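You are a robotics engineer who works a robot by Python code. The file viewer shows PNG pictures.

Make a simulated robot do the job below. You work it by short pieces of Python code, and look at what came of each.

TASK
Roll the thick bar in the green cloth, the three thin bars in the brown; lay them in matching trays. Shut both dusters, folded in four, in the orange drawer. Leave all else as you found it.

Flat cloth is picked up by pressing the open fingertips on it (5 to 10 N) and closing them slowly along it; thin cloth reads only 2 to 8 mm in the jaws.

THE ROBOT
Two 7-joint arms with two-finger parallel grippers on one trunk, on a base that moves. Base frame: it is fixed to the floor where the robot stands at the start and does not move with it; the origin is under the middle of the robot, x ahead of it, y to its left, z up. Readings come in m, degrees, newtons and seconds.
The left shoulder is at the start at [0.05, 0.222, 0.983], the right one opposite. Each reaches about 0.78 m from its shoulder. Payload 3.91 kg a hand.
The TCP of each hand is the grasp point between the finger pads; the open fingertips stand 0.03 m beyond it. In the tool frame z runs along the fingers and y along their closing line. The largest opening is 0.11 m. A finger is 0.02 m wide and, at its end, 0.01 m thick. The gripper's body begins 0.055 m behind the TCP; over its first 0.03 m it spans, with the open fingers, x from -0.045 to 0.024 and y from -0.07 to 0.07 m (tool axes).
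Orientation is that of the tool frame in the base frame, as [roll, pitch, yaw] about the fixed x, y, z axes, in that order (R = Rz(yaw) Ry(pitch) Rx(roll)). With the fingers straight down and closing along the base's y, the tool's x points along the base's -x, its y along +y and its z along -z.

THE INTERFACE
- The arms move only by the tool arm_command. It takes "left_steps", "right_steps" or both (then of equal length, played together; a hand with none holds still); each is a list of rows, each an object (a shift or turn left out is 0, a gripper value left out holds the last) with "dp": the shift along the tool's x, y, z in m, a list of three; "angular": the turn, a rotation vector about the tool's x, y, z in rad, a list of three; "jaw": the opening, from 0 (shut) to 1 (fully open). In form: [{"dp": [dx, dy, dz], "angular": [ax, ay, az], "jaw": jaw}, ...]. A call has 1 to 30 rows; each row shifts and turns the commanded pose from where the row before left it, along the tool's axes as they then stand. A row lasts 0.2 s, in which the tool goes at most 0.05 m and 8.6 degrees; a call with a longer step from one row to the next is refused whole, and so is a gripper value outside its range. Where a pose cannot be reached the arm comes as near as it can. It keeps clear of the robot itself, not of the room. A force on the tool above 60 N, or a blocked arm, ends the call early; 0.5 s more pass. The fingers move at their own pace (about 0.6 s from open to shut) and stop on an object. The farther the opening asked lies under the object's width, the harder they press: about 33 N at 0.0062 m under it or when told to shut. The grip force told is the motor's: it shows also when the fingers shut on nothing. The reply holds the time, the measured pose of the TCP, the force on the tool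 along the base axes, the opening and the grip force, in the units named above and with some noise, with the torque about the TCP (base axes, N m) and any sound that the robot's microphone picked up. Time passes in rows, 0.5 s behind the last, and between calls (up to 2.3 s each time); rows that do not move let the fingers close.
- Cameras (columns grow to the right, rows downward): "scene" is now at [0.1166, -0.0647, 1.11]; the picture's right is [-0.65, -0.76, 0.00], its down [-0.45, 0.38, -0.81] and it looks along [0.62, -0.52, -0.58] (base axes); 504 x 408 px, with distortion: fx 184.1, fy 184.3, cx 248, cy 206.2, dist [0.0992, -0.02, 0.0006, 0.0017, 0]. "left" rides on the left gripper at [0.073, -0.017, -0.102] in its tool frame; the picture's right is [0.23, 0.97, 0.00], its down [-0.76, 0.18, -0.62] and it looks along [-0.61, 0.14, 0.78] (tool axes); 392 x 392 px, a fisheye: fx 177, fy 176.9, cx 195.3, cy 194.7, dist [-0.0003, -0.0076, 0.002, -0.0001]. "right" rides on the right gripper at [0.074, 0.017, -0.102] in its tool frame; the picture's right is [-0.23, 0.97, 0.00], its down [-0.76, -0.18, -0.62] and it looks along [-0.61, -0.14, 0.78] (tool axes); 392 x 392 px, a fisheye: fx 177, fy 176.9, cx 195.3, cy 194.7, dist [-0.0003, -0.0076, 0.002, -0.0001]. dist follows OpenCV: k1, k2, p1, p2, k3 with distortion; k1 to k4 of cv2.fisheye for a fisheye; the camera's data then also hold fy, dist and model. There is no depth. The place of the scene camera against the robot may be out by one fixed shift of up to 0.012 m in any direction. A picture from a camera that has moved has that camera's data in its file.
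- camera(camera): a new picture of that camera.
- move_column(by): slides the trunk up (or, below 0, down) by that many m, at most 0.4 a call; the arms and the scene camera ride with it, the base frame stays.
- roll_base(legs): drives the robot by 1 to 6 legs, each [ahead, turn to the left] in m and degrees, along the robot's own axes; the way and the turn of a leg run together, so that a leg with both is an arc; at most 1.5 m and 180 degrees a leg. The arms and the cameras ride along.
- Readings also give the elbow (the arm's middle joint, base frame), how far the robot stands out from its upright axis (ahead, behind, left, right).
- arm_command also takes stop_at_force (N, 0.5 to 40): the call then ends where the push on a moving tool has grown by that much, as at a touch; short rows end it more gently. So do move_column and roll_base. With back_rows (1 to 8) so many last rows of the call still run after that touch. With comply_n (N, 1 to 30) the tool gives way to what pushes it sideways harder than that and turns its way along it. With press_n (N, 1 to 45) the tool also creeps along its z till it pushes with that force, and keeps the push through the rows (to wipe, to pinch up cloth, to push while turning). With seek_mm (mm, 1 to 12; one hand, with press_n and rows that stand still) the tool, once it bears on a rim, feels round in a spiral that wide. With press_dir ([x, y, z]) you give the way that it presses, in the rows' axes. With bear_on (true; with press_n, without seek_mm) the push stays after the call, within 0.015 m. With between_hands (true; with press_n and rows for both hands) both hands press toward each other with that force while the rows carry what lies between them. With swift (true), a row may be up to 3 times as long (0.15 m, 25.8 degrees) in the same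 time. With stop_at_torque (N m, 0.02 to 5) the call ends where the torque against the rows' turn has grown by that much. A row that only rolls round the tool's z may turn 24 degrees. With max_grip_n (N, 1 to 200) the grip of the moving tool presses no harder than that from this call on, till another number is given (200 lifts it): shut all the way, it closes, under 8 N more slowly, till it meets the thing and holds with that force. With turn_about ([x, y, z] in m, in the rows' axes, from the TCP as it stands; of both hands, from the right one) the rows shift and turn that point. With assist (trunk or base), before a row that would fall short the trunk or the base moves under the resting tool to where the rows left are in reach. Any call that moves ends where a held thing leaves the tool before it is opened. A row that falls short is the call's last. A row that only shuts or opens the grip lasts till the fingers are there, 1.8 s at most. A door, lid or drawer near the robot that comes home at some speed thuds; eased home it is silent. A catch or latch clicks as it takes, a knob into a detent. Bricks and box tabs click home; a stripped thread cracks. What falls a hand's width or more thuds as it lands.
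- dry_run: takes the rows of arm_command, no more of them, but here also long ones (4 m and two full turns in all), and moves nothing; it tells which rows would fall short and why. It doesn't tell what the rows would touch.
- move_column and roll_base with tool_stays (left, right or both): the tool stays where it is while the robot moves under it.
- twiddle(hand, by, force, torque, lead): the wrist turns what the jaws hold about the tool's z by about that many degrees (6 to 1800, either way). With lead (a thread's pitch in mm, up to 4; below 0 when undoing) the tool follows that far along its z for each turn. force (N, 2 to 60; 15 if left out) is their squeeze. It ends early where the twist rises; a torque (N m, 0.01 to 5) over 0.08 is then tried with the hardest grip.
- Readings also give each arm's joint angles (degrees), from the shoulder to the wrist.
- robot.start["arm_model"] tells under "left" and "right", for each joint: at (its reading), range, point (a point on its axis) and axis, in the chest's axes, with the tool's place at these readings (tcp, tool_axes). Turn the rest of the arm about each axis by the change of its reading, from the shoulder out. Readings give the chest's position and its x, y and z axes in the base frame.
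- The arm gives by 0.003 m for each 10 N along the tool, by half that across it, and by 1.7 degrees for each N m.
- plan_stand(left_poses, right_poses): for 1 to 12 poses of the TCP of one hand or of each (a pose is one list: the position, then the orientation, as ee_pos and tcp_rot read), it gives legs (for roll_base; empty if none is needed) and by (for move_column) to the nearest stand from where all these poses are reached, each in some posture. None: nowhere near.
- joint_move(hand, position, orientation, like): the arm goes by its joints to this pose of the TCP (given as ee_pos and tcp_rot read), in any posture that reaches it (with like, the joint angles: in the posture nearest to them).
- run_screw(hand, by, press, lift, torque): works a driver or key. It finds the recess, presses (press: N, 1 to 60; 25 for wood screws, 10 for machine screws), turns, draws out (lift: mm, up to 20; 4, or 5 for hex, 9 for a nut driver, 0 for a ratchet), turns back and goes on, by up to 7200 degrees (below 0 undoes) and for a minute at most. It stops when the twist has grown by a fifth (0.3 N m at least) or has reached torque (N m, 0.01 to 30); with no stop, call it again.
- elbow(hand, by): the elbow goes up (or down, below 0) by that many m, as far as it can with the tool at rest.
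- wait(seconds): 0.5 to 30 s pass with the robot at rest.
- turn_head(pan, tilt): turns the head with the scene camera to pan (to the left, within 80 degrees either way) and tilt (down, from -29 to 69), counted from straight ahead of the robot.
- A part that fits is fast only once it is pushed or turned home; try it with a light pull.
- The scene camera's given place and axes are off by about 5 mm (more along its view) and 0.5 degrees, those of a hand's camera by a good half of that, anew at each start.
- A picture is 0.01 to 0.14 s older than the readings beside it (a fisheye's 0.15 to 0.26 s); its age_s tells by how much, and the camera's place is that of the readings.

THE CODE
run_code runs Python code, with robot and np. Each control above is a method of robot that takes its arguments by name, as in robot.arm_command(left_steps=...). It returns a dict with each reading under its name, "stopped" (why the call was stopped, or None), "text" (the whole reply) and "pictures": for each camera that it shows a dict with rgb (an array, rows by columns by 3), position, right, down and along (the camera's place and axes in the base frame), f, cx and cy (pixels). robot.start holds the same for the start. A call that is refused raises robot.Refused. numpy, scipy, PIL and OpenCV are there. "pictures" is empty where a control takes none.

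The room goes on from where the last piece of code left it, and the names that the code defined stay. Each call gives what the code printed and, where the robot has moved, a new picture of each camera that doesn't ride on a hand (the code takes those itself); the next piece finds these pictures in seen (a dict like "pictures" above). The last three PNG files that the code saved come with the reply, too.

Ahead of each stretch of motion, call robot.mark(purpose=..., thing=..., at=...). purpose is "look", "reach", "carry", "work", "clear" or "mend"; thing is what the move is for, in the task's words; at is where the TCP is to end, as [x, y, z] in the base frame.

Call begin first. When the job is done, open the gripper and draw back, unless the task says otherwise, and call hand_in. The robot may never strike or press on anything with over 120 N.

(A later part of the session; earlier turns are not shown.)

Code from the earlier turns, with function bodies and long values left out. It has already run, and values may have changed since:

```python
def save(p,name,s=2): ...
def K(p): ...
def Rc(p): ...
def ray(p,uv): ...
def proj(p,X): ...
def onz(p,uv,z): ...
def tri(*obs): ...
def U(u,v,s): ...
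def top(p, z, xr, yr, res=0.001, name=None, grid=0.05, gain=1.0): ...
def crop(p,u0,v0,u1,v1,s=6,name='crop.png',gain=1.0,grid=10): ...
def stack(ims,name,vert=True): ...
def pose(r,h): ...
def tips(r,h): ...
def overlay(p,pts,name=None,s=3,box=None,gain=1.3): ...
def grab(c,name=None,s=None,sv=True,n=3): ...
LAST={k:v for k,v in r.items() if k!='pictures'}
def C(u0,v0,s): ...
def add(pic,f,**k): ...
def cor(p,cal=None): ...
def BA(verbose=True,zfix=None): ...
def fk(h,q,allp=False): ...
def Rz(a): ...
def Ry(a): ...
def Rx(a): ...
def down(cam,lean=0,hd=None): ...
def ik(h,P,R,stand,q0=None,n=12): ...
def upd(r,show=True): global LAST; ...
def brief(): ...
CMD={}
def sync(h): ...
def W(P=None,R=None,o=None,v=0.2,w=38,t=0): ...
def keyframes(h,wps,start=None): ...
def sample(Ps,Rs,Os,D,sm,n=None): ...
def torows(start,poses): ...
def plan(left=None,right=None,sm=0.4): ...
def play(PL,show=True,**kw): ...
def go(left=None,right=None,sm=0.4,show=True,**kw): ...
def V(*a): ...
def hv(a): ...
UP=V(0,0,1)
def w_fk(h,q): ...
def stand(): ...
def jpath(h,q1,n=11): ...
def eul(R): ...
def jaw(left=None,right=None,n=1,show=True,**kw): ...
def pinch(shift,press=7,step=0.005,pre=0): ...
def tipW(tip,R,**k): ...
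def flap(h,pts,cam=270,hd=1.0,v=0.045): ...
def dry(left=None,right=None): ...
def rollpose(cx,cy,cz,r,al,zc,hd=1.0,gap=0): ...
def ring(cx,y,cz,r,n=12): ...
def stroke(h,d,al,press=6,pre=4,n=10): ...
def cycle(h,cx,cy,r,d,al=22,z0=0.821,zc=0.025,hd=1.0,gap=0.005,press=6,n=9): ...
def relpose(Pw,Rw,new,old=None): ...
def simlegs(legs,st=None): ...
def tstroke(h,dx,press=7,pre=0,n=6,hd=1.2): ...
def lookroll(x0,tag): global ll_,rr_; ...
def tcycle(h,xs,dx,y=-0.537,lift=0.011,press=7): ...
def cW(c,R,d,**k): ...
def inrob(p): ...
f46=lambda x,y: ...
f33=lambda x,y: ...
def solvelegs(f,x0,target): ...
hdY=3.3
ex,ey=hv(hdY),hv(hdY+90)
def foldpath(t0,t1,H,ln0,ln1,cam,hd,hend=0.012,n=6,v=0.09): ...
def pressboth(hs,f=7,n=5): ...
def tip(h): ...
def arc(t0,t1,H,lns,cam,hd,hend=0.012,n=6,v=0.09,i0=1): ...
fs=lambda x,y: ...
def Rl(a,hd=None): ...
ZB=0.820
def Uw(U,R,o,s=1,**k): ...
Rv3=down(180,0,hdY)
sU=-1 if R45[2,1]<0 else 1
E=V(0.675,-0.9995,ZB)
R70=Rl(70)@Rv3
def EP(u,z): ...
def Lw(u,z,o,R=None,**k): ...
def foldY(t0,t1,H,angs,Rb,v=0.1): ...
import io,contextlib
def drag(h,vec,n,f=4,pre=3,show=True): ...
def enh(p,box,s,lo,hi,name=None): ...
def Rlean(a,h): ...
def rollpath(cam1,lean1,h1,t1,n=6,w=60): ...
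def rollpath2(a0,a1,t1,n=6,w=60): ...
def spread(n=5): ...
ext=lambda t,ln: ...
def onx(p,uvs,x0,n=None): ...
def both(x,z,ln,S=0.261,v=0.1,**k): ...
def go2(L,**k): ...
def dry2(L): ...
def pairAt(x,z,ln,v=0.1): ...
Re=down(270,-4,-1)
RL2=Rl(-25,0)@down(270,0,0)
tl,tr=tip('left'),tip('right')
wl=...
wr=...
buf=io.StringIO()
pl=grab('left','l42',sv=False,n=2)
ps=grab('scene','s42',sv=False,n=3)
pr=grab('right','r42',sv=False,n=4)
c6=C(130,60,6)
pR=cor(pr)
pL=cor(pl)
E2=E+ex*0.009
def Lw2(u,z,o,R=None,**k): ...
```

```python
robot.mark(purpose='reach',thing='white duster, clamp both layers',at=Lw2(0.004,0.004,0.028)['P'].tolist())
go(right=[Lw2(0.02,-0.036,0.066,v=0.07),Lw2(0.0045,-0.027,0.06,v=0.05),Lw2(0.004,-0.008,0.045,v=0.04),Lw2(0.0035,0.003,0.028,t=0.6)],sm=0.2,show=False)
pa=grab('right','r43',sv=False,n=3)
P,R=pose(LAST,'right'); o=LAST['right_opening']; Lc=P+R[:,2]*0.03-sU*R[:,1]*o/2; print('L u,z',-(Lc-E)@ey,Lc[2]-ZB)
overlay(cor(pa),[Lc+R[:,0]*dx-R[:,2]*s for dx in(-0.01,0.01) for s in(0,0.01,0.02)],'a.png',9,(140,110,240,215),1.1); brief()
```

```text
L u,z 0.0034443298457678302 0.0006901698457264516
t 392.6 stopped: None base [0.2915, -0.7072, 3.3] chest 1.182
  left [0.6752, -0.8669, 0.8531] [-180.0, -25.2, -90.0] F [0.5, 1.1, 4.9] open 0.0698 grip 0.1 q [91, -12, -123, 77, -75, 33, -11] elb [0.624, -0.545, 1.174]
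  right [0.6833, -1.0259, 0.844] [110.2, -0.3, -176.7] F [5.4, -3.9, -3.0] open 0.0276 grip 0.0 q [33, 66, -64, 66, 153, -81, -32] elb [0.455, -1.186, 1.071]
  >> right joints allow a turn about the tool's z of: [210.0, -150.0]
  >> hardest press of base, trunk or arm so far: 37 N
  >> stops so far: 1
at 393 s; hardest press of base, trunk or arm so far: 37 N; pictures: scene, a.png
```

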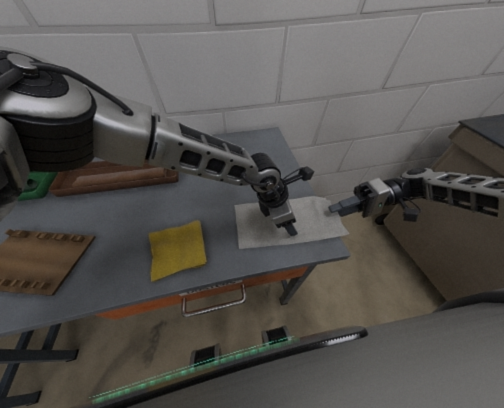

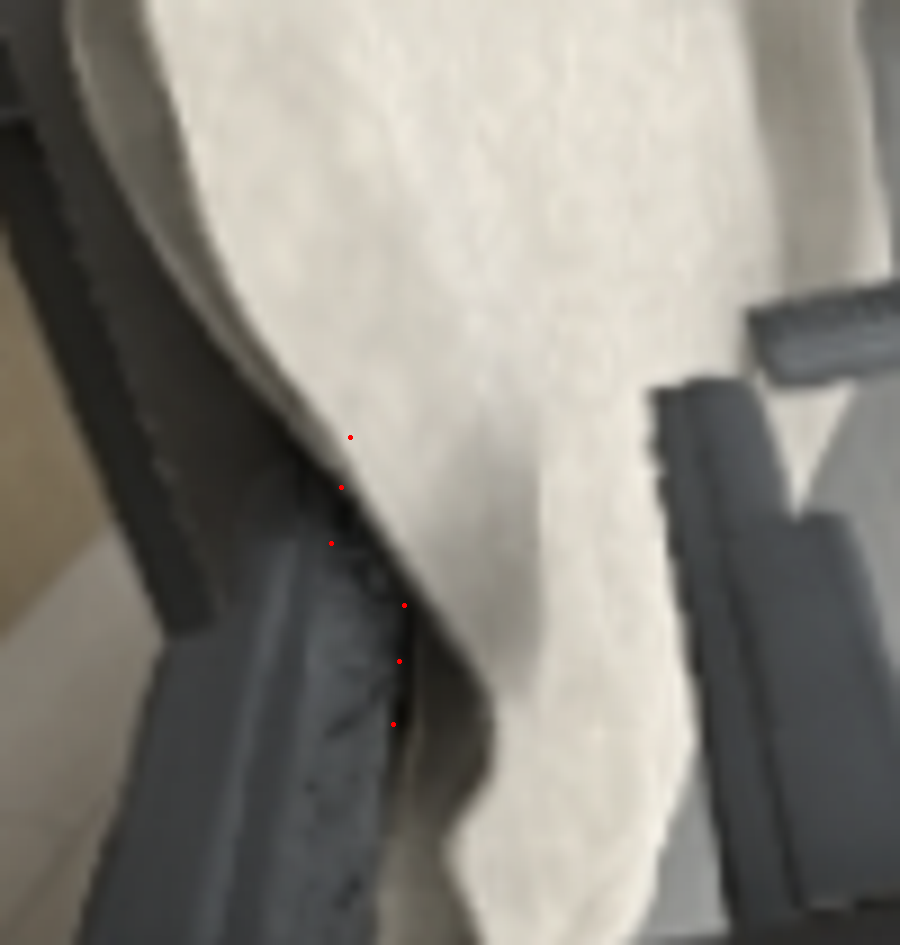

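```python
go(right=[W(CMD['right'][0]+R70[:,2]*0.004,R70,0.024,t=0.3),W(CMD['right'][0]+R70[:,2]*0.004,R70,0.0,t=0.8)],sm=0.1)
pa=grab('right','r44',sv=False,n=3); pl=grab('left','l44',sv=False,n=2)
stack([crop(pa,130,60,290,230,5,None,1.1,0),crop(pl,130,0,310,100,5,None,1.1,0)],'a.png',False)
```

```text
t 404.0 stopped: None base [0.2915, -0.7072, 3.3] chest 1.1831
  left [0.6752, -0.8669, 0.8531] [-180.0, -25.2, -90.0] F [0.3, 0.9, 4.4] open 0.0698 grip 0.0 q [90, -12, -123, 77, -75, 33, -11] elb [0.624, -0.545, 1.175]
  right [0.6833, -1.0224, 0.843] [110.3, -0.2, -176.7] F [4.4, -4.4, -2.4] open 0.0029 grip 7.4 q [31, 65, -61, 66, 151, -81, -31] elb [0.453, -1.184, 1.067]
  >> right joints allow a turn about the tool's z of: [210.0, -150.0]
  >> hardest press of base, trunk or arm so far: 37 N
  >> stops so far: 1
at 404 s; hardest press of base, trunk or arm so far: 37 N; pictures: scene, a.png
```

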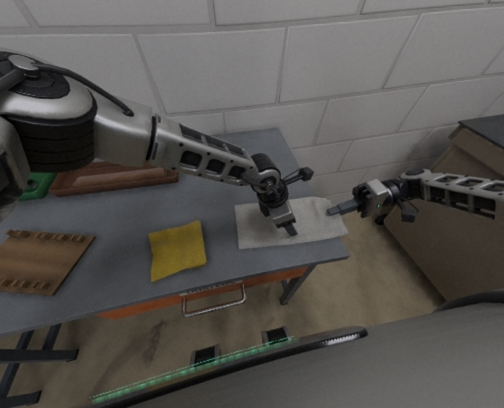

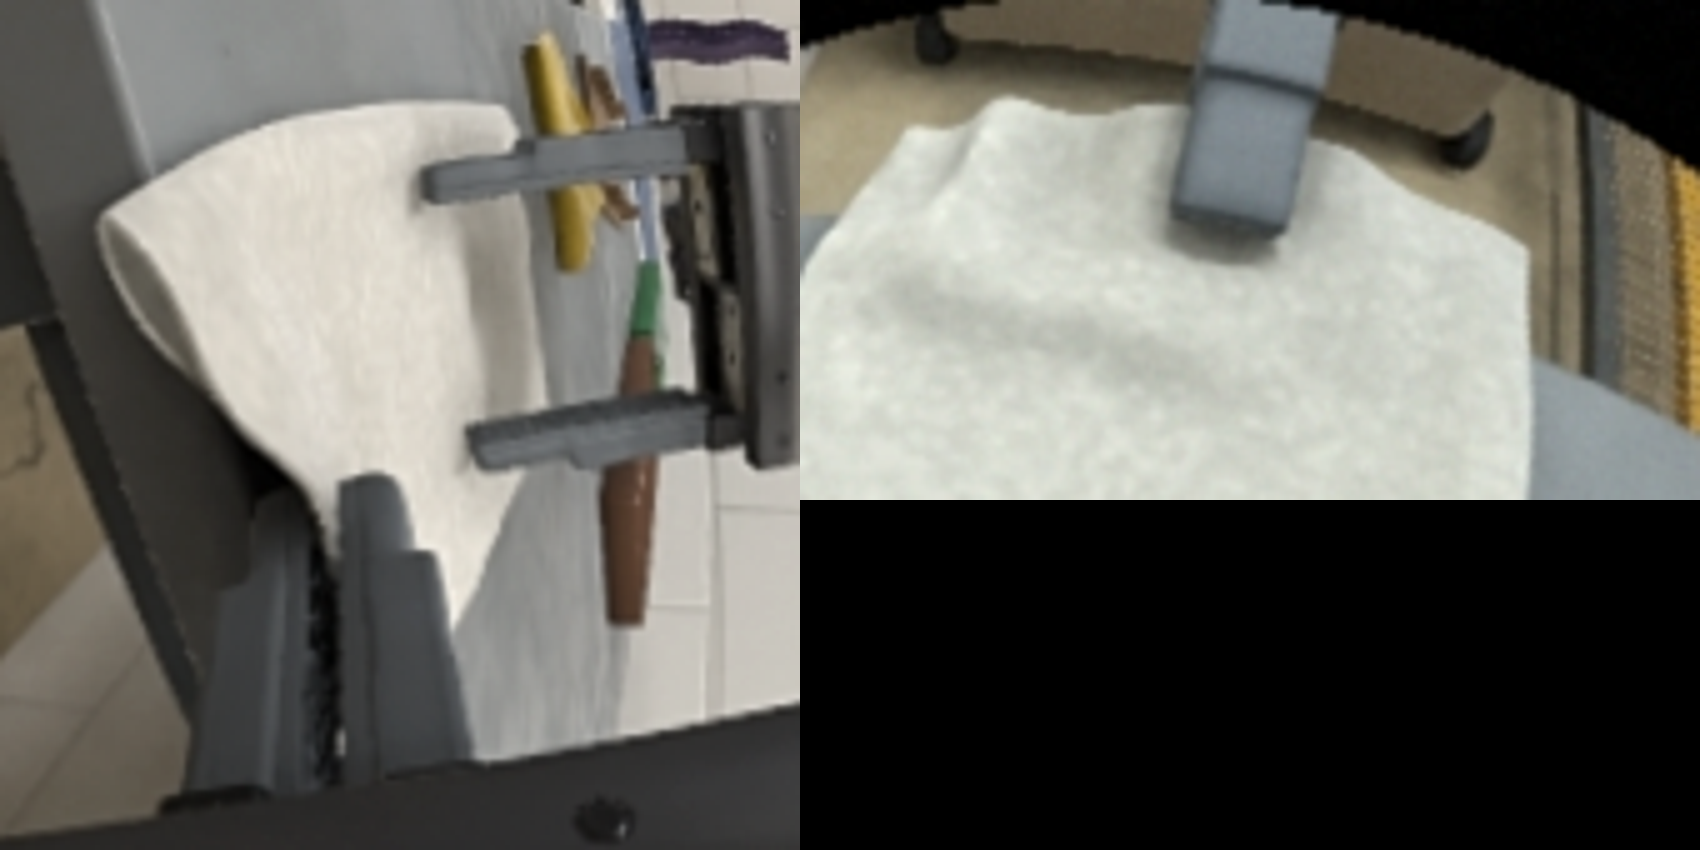

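```python
sync('right'); CMD['right'][2]=0.0
t0=tip('right'); tl=tip('left'); print(t0)
def RF(a,yaw=0): return Rz(yaw)@Rl(a)@Rv3
wl=[tipW(tl+V(0,0.02,0.035),RL2,v=0.12),tipW(V(0.678,-0.66,0.905),Rl(-36)@down(270,0,hdY),o=0.05),tipW(V(0.68,-0.49,0.92),Rl(-45)@down(270,0,hdY),o=0.045)]
wr=[tipW(t0+V(0,0.001,0.003),RF(68)),tipW(V(0.683,-0.975,0.877),RF(50)),tipW(V(0.684,-0.93,0.918),RF(28,-1))]
wr2=[tipW(V(0.685,-0.87,0.938),RF(6,-2),v=0.1),tipW(V(0.686,-0.81,0.921),RF(-14,-4),v=0.1),tipW(V(0.687,-0.769,0.879),RF(-28,-5),v=0.09),tipW(V(0.687,-0.755,0.842),RF(-36,-6),v=0.06)]
buf=io.StringIO()
with contextlib.redirect_stdout(buf): dry(left=wl,right=wr+wr2)
print(buf.getvalue())
if 'every row' in buf.getvalue():
    robot.mark(purpose='work',thing='white duster, second fold',at=wr2[-1]['P'].tolist())
    go(left=wl,right=wr)
    pr=grab('right','r45',sv=False,n=2); ps=grab('scene','s45',sv=False,n=3); pl=grab('left','l45',sv=False,n=2)
    crop(pr,100,60,300,230,5,'a.png',1.1,0)
    stack([crop(pl,160,0,280,120,6,None,1.2,0),crop(ps,220,150,380,270,6,None,1.5,0)],'b.png',False)
```

```text
[ 0.6816 -0.9943  0.8326]
every row is in reach

t 407.4 stopped: None base [0.2915, -0.7072, 3.3] chest 1.185
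  left [0.6779, -0.4686, 0.9413] [-179.9, -44.7, -86.6] F [0.0, -0.3, -0.9] open 0.0454 grip 0.1 q [91, 70, -112, 106, -49, 50, -78] elb [0.434, -0.203, 1.179]
  right [0.6845, -0.945, 0.9444] [151.5, 0.1, -177.8] F [3.5, -1.9, -1.2] open 0.0029 grip 7.3 q [52, 75, -61, 113, 102, -70, 32] elb [0.455, -1.204, 1.134]
  >> left joints allow a turn about the tool's z of: [100.0, -260.0]
  >> right joints allow a turn about the tool's z of: [140.0, -200.0]
  >> hardest press of base, trunk or arm so far: 37 N
  >> stops so far: 1
at 408 s; hardest press of base, trunk or arm so far: 37 N; pictures: scene, a.png, b.png
```

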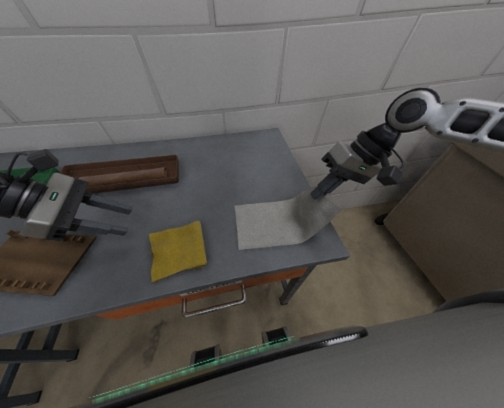

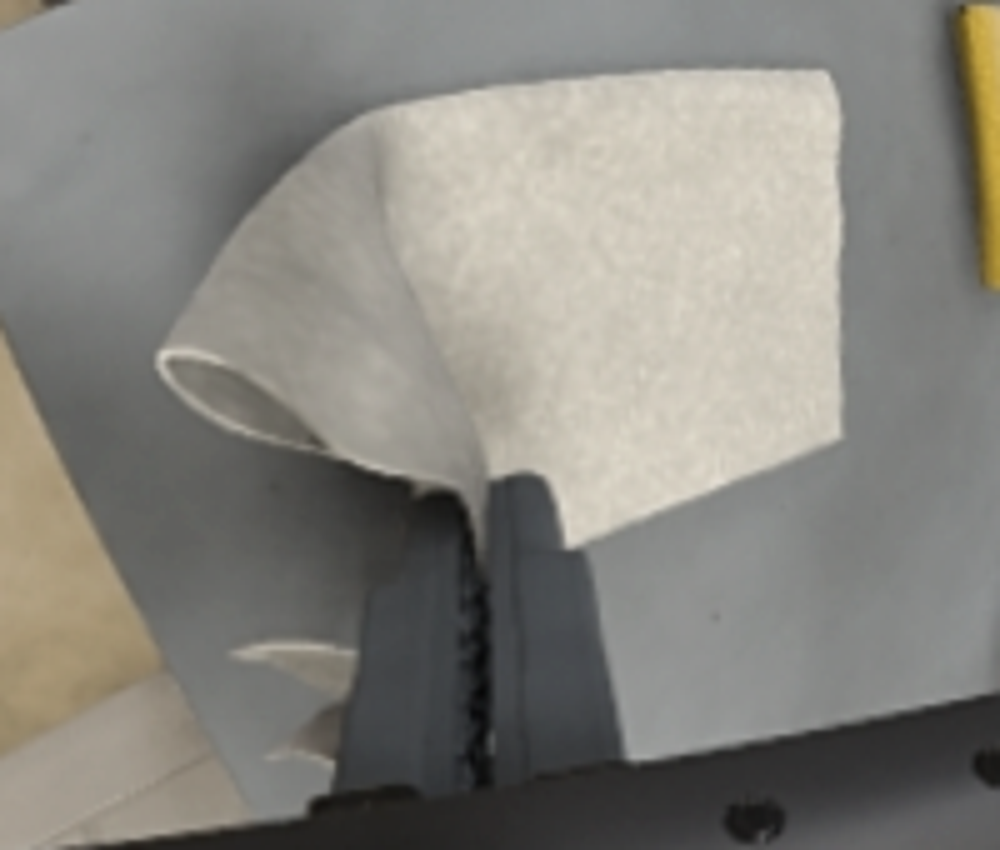

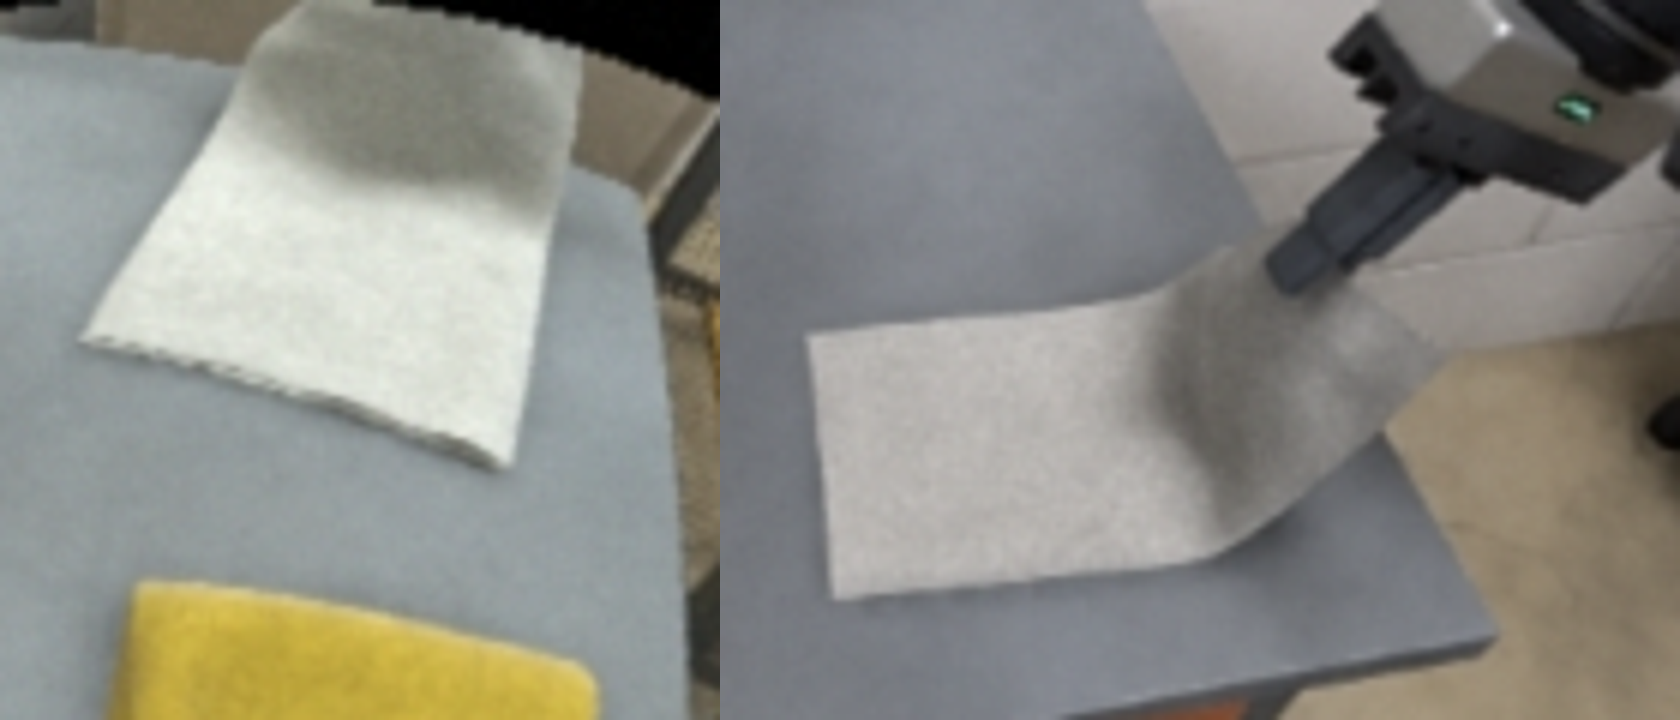

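```python
wr2=[tipW(V(0.685,-0.87,0.938),RF(0,-2),v=0.1),tipW(V(0.686,-0.81,0.921),RF(-22,-4),v=0.1),tipW(V(0.687,-0.769,0.879),RF(-36,-5),v=0.09),tipW(V(0.687,-0.755,0.843),RF(-42,-6),v=0.06)]
dry(right=wr2)
go(right=wr2)
pr=grab('right','r46',sv=False,n=2); ps=grab('scene','s46',sv=False,n=3); pl=grab('left','l46',sv=False,n=2)
crop(pr,100,60,300,230,5,'a.png',1.1,0)
stack([crop(pl,160,0,280,120,6,None,1.2,0),crop(ps,200,165,340,275,6,None,1.5,0)],'b.png',False)
stack([top(cor(ps),0.825,(0.58,0.80),(-0.94,-0.68),0.0004,None,0.02,1.5),top(cor(pr),0.823,(0.58,0.80),(-0.94,-0.68),0.0004,None,0.02,1.2)],'t.png',False)
```

```text
every row is in reach
t 411.3 stopped: None base [0.2915, -0.7072, 3.3] chest 1.1836
  left [0.6779, -0.4688, 0.9412] [-179.9, -44.7, -86.5] F [1.2, 0.9, -2.3] open 0.0454 grip 0.1 q [93, 70, -115, 106, -48, 49, -79] elb [0.436, -0.203, 1.182]
  right [0.6884, -0.7356, 0.8655] [-138.4, -0.3, 177.3] F [1.8, 1.9, 0.7] open 0.0029 grip 7.3 q [84, -6, -118, 73, 90, -103, 86] elb [0.6449, -0.86, 1.143]
  >> right joints allow a turn about the tool's z of: [80.0, -250.0]
  >> hardest press of base, trunk or arm so far: 37 N
  >> stops so far: 1
at 412 s; hardest press of base, trunk or arm so far: 37 N; pictures: scene, a.png, b.png, t.png
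```

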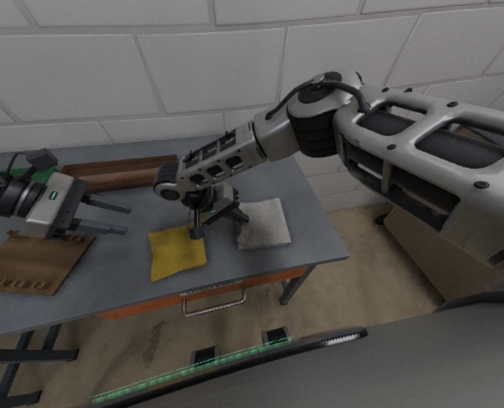

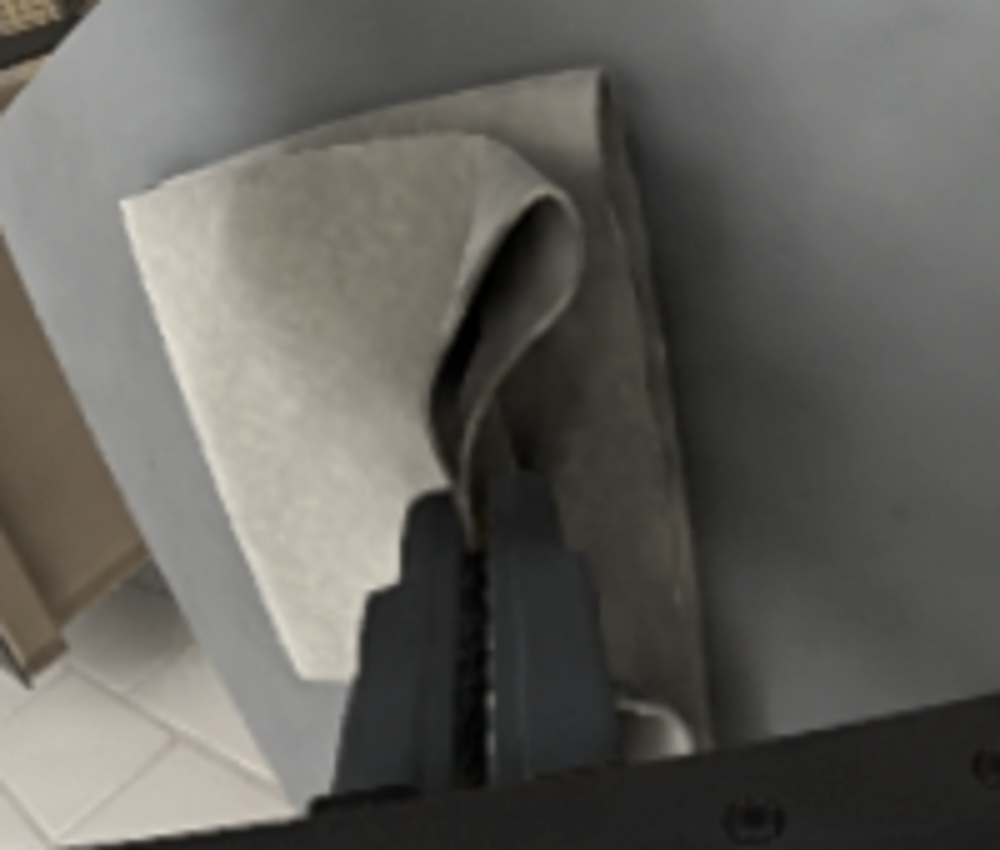

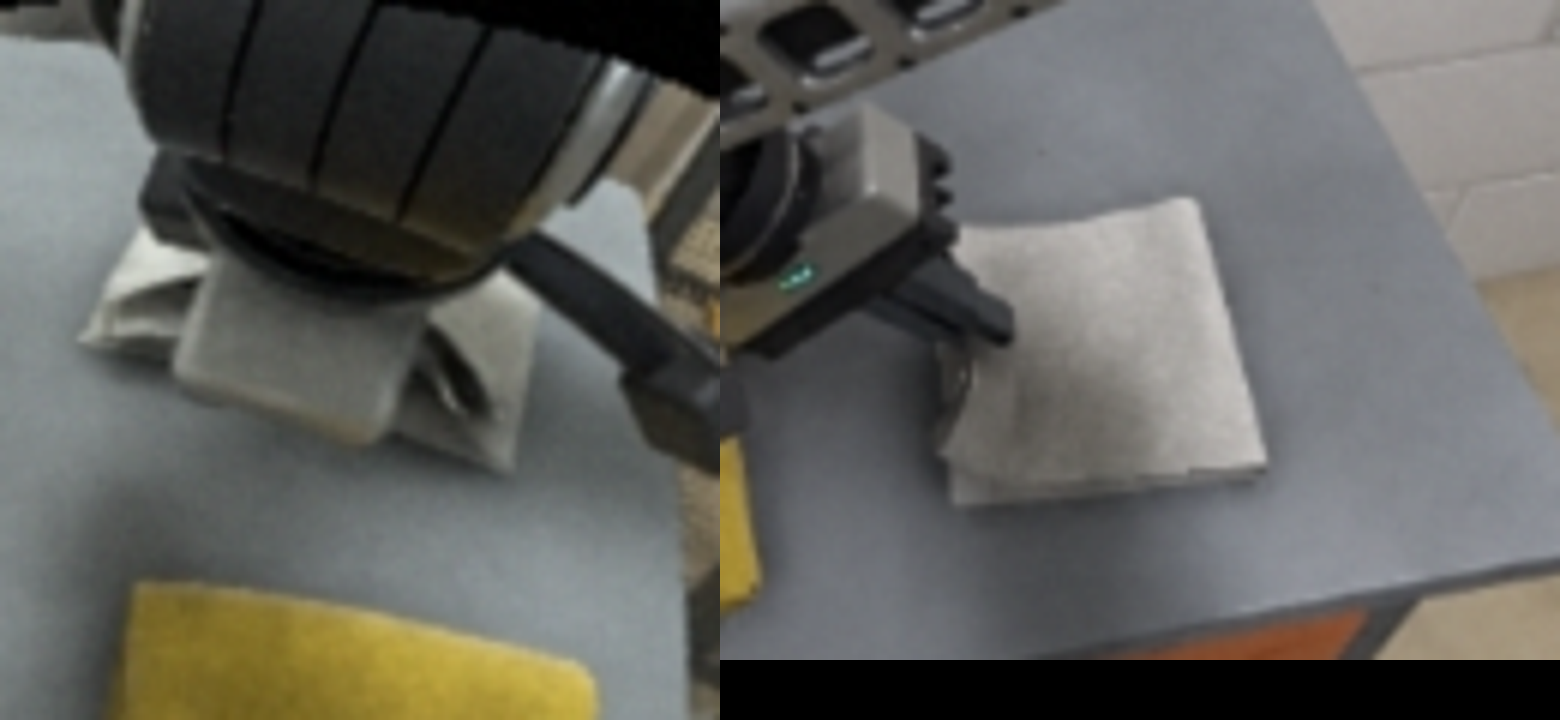

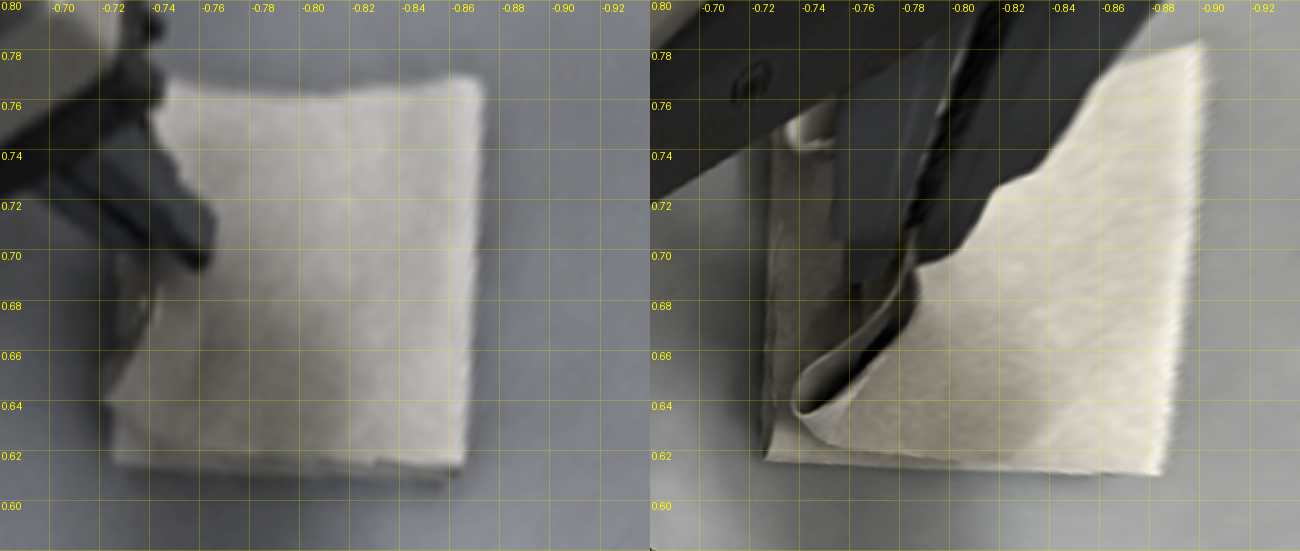

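```python
Rr=CMD['right'][1]; t=tip('right'); sL=1 if Rr[2,1]<0 else -1
robot.mark(purpose='clear',thing='white duster',at=[0.688,-0.69,0.90])
w1=Uw(t+ey*0.002+UP*0.001,Rr,0.034,sL,t=0.7)
go(right=[w1,W(w1['P']+ey*0.028+UP*0.003,Rr,v=0.06),W(w1['P']+ey*0.045+UP*0.03,RF(-32,-4),v=0.08)],sm=0.25)
pr=grab('right','r47',sv=False,n=2); ps=grab('scene','s47',sv=False,n=3); pl=grab('left','l47',sv=False,n=2)
crop(pr,100,60,300,230,5,'a.png',1.1,0)
stack([crop(pl,160,0,280,120,6,None,1.2,0),crop(ps,200,165,340,275,6,None,1.5,0)],'b.png',False)
stack([top(cor(ps),0.827,(0.58,0.80),(-0.94,-0.68),0.0004,None,0.02,1.5),top(cor(pr),0.825,(0.58,0.80),(-0.94,-0.68),0.0004,None,0.02,1.2)],'t.png',False)
```

```text
t 414.2 stopped: None base [0.2915, -0.7072, 3.3] chest 1.1833
  left [0.6778, -0.4687, 0.9412] [-179.9, -44.7, -86.5] F [0.2, 0.0, -0.6] open 0.0454 grip 0.1 q [93, 70, -115, 106, -48, 49, -79] elb [0.436, -0.203, 1.182]
  right [0.6849, -0.7008, 0.9083] [-148.0, -0.2, 179.3] F [2.2, 0.7, -1.7] open 0.0336 grip 0.1 q [89, -5, -111, 79, 92, -101, 87] elb [0.65, -0.868, 1.172]
  >> right joints allow a turn about the tool's z of: [80.0, -260.0]
  >> hardest press of base, trunk or arm so far: 37 N
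  >> stops so far: 1
at 414 s; hardest press of base, trunk or arm so far: 37 N; pictures: scene, a.png, b.png, t.png
```

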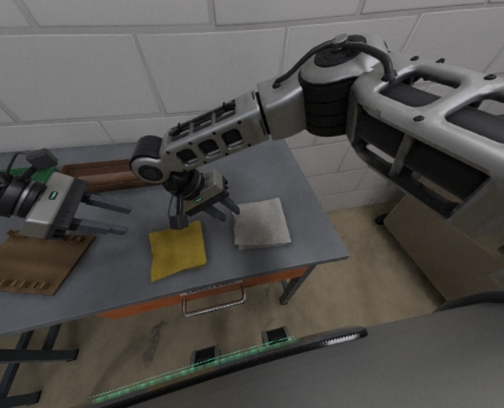

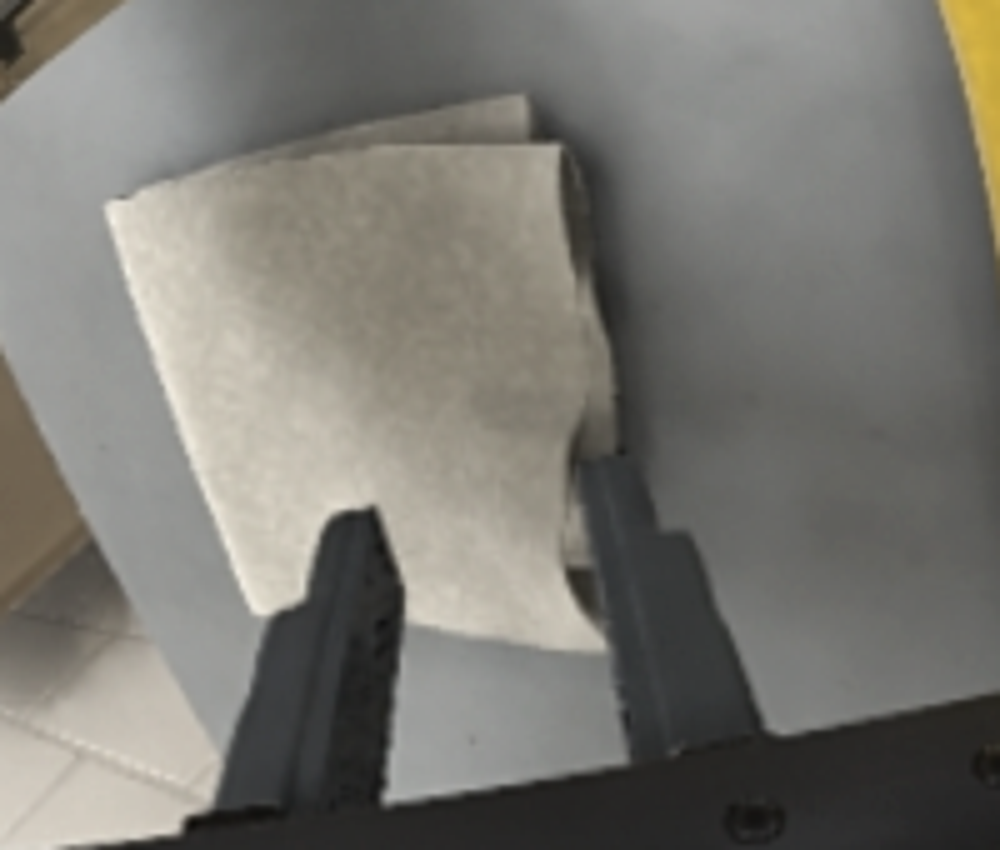

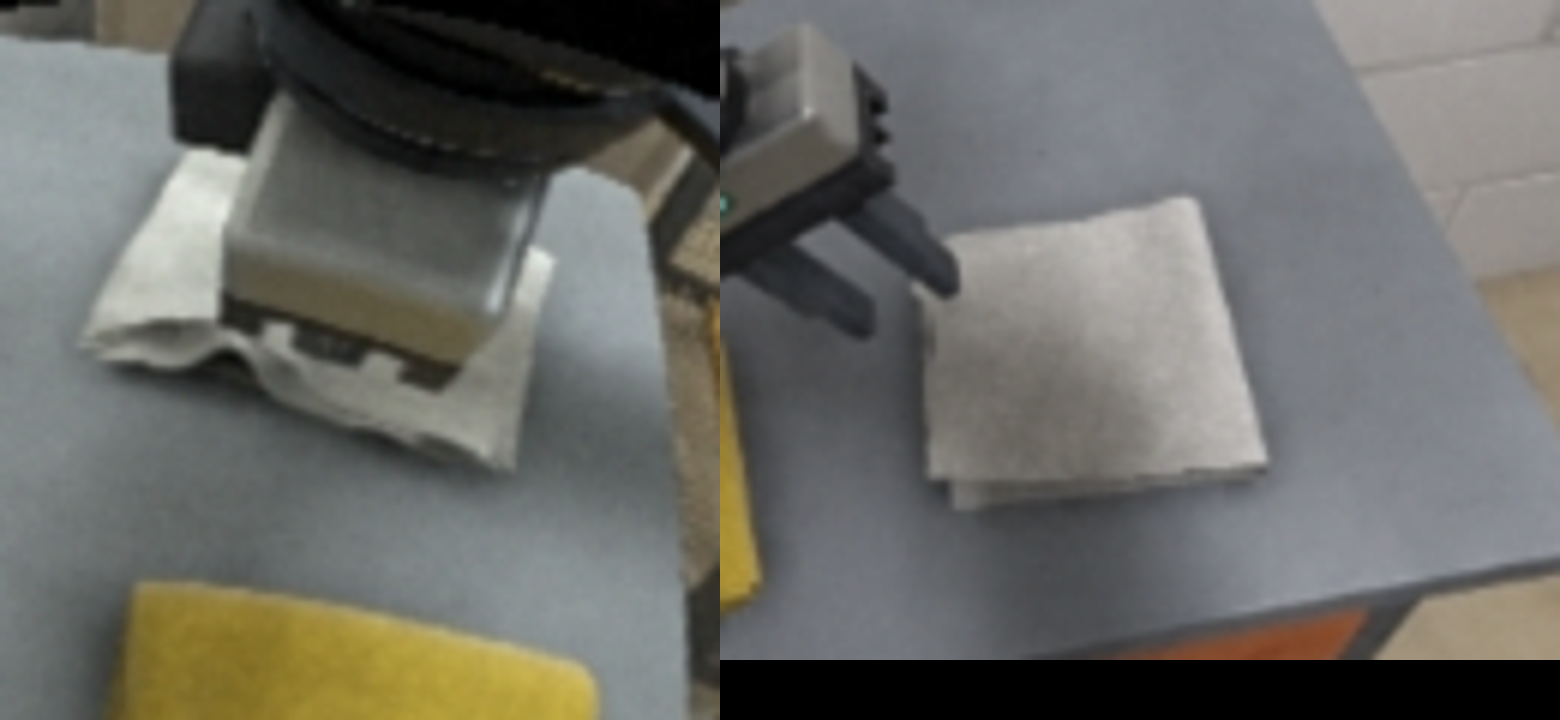

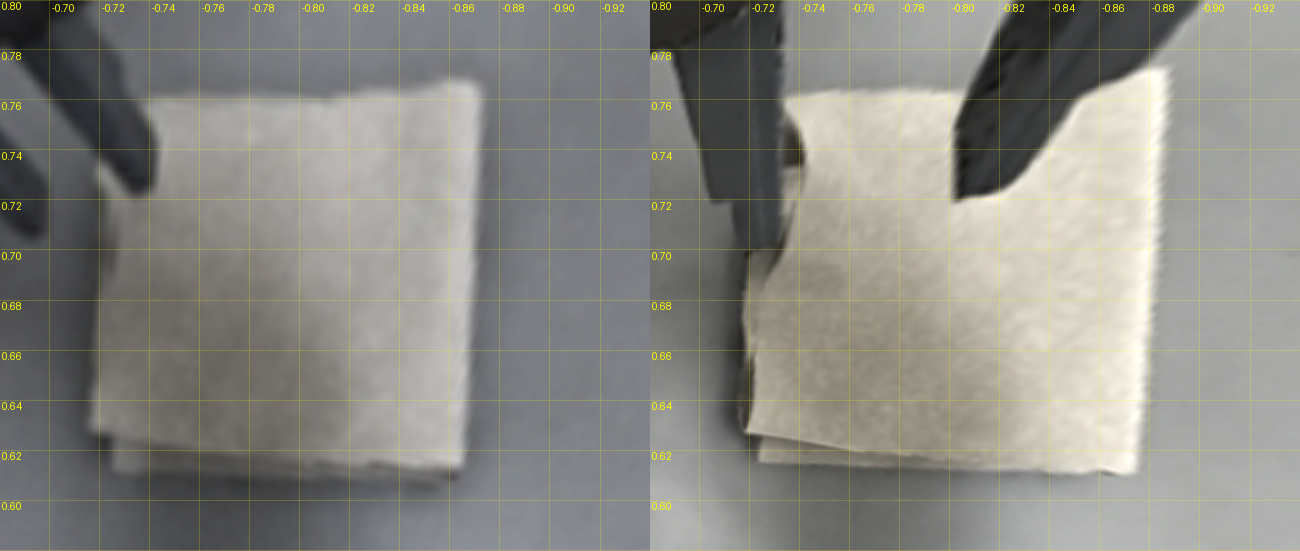

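```python
RP=Rl(4,-3)@down(180,0,-3)
wr=[tipW(V(0.688,-0.80,0.89),Rl(-12,-3)@down(180,0,-3),o=0.037),tipW(V(0.689,-0.859,0.86),RP,v=0.12),tipW(V(0.689,-0.860,0.845),RP,v=0.06)]
robot.mark(purpose='reach',thing='white duster, its fold',at=[0.689,-0.862,0.855])
go(right=wr)
pr=grab('right','r48',sv=False,n=3)
crop(pr,100,60,300,230,5,'a.png',1.1,0)
top(cor(pr),0.8285,(0.58,0.80),(-0.94,-0.68),0.0004,'t.png',0.02,1.2)
```

```text
t 416.3 stopped: None base [0.2915, -0.7072, 3.3] chest 1.1819
  left [0.6779, -0.4687, 0.9413] [-179.9, -44.7, -86.5] F [0.4, 0.0, -0.3] open 0.0454 grip 0.1 q [94, 70, -115, 106, -48, 49, -79] elb [0.435, -0.203, 1.181]
  right [0.6886, -0.8624, 0.8749] [175.9, 0.0, 177.0] F [3.8, 0.0, -1.8] open 0.0367 grip 0.1 q [86, 49, -109, 114, 80, -67, 73] elb [0.579, -1.125, 1.162]
  >> right joints allow a turn about the tool's z of: [100.0, -240.0]
  >> hardest press of base, trunk or arm so far: 37 N
  >> stops so far: 1
at 416 s; hardest press of base, trunk or arm so far: 37 N; pictures: scene, a.png, t.png
```

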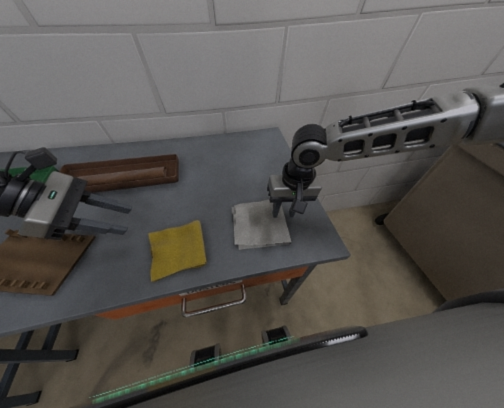

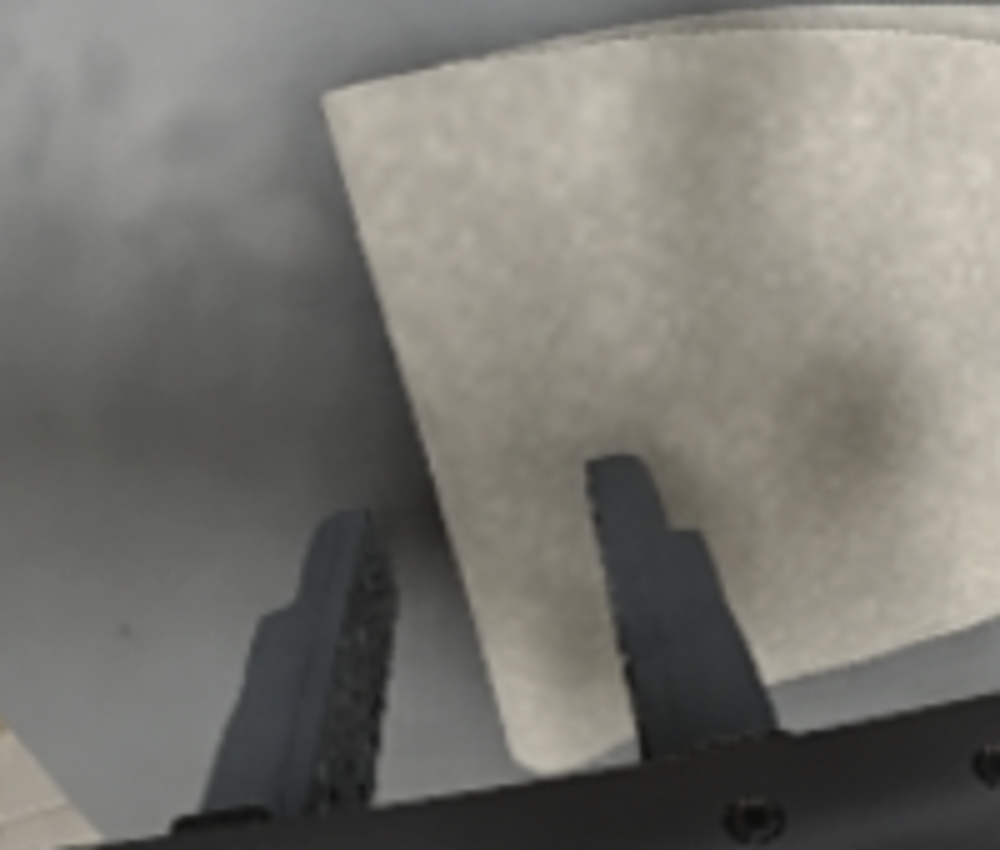

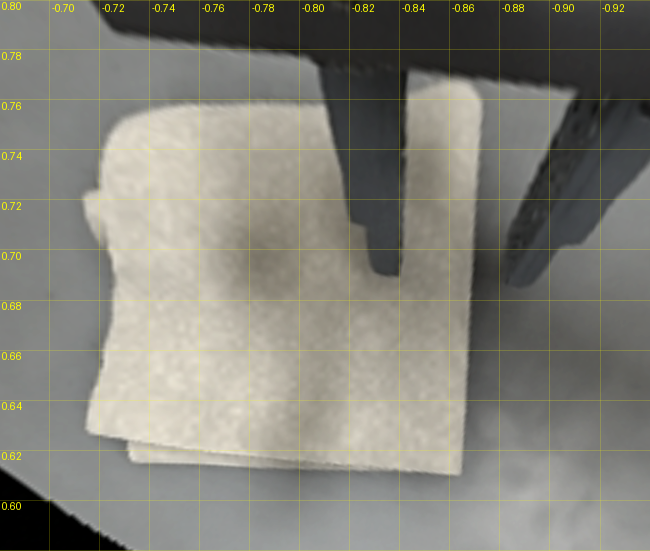

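```python
def pinch2(h,shift,press=6,step=0.005,pre=3):
    R=CMD[h][1]; o=CMD[h][2]; n=int(np.ceil(o/step-1e-6)); d=(R.T@np.array(shift,float)/n).tolist()
    rows=[{'dp':[0,0,0]} for _ in range(pre)]+[{'dp':d}]
    for i in range(n): rows.append({'dp':d if i<n-1 else [0,0,0],'jaw':float(max(0,o*(1-(i+1)/n))/0.11)})
    rows.append({'dp':[0,0,0]})
    CMD[h][2]=0; upd(robot.arm_command(**{h+'_steps':rows},press_n=press)); sync(h)
go(right=[tipW(V(0.689,-0.860,0.8265),RP,v=0.05)],show=False)
pinch2('right',hv(87)*0.014,press=5)
pa=grab('right','r49b',sv=False,n=2)
robot.mark(purpose='carry',thing='white duster, to the drawer',at=[0.66,-0.80,1.03])
go(right=[W(CMD['right'][0]+V(0,0.004,0.035),RP,v=0.07)])
pr=grab('right','r50b',sv=False,n=3); pl=grab('left','l50b',sv=False,n=3); ps=grab('scene','s50b',sv=False,n=3)
stack([crop(pa,120,60,320,230,4,None,1.1,0),crop(pr,120,60,320,230,4,None,1.1,0)],'a.png',False)
stack([crop(pl,160,0,280,120,6,None,1.2,0),crop(ps,200,165,340,275,6,None,1.5,0)],'b.png',False)
```

```text
t 420.2 stopped: None base [0.2915, -0.7072, 3.3] chest 1.1819
  left [0.6776, -0.4687, 0.9414] [-179.9, -44.7, -86.6] F [-0.4, 0.9, -0.9] open 0.0454 grip 0.0 q [94, 70, -115, 106, -48, 49, -79] elb [0.435, -0.203, 1.181]
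  right [0.6899, -0.8485, 0.8528] [175.7, 0.1, 177.0] F [3.4, -2.7, 5.0] open 0.0091 grip 33.0 q [83, 45, -109, 111, 77, -65, 75] elb [0.589, -1.112, 1.148]
  >> right joints allow a turn about the tool's z of: [100.0, -250.0]
  >> hardest press of base, trunk or arm so far: 37 N
  >> stops so far: 1
t 421.7 stopped: None base [0.2915, -0.7072, 3.3] chest 1.1819
  left [0.6779, -0.4687, 0.9414] [-179.9, -44.7, -86.5] F [0.1, 0.0, -0.6] open 0.0454 grip 0.2 q [94, 70, -115, 106, -48, 49, -79] elb [0.435, -0.203, 1.181]
  right [0.6896, -0.8445, 0.8851] [175.8, -0.1, 176.9] F [3.9, -0.9, -2.2] open 0.0086 grip 31.7 q [86, 46, -107, 113, 81, -69, 75] elb [0.588, -1.115, 1.162]
  >> right joints allow a turn about the tool's z of: [100.0, -240.0]
  >> hardest press of base, trunk or arm so far: 37 N
  >> stops so far: 1
at 422 s; hardest press of base, trunk or arm so far: 37 N; pictures: scene, a.png, b.png
```

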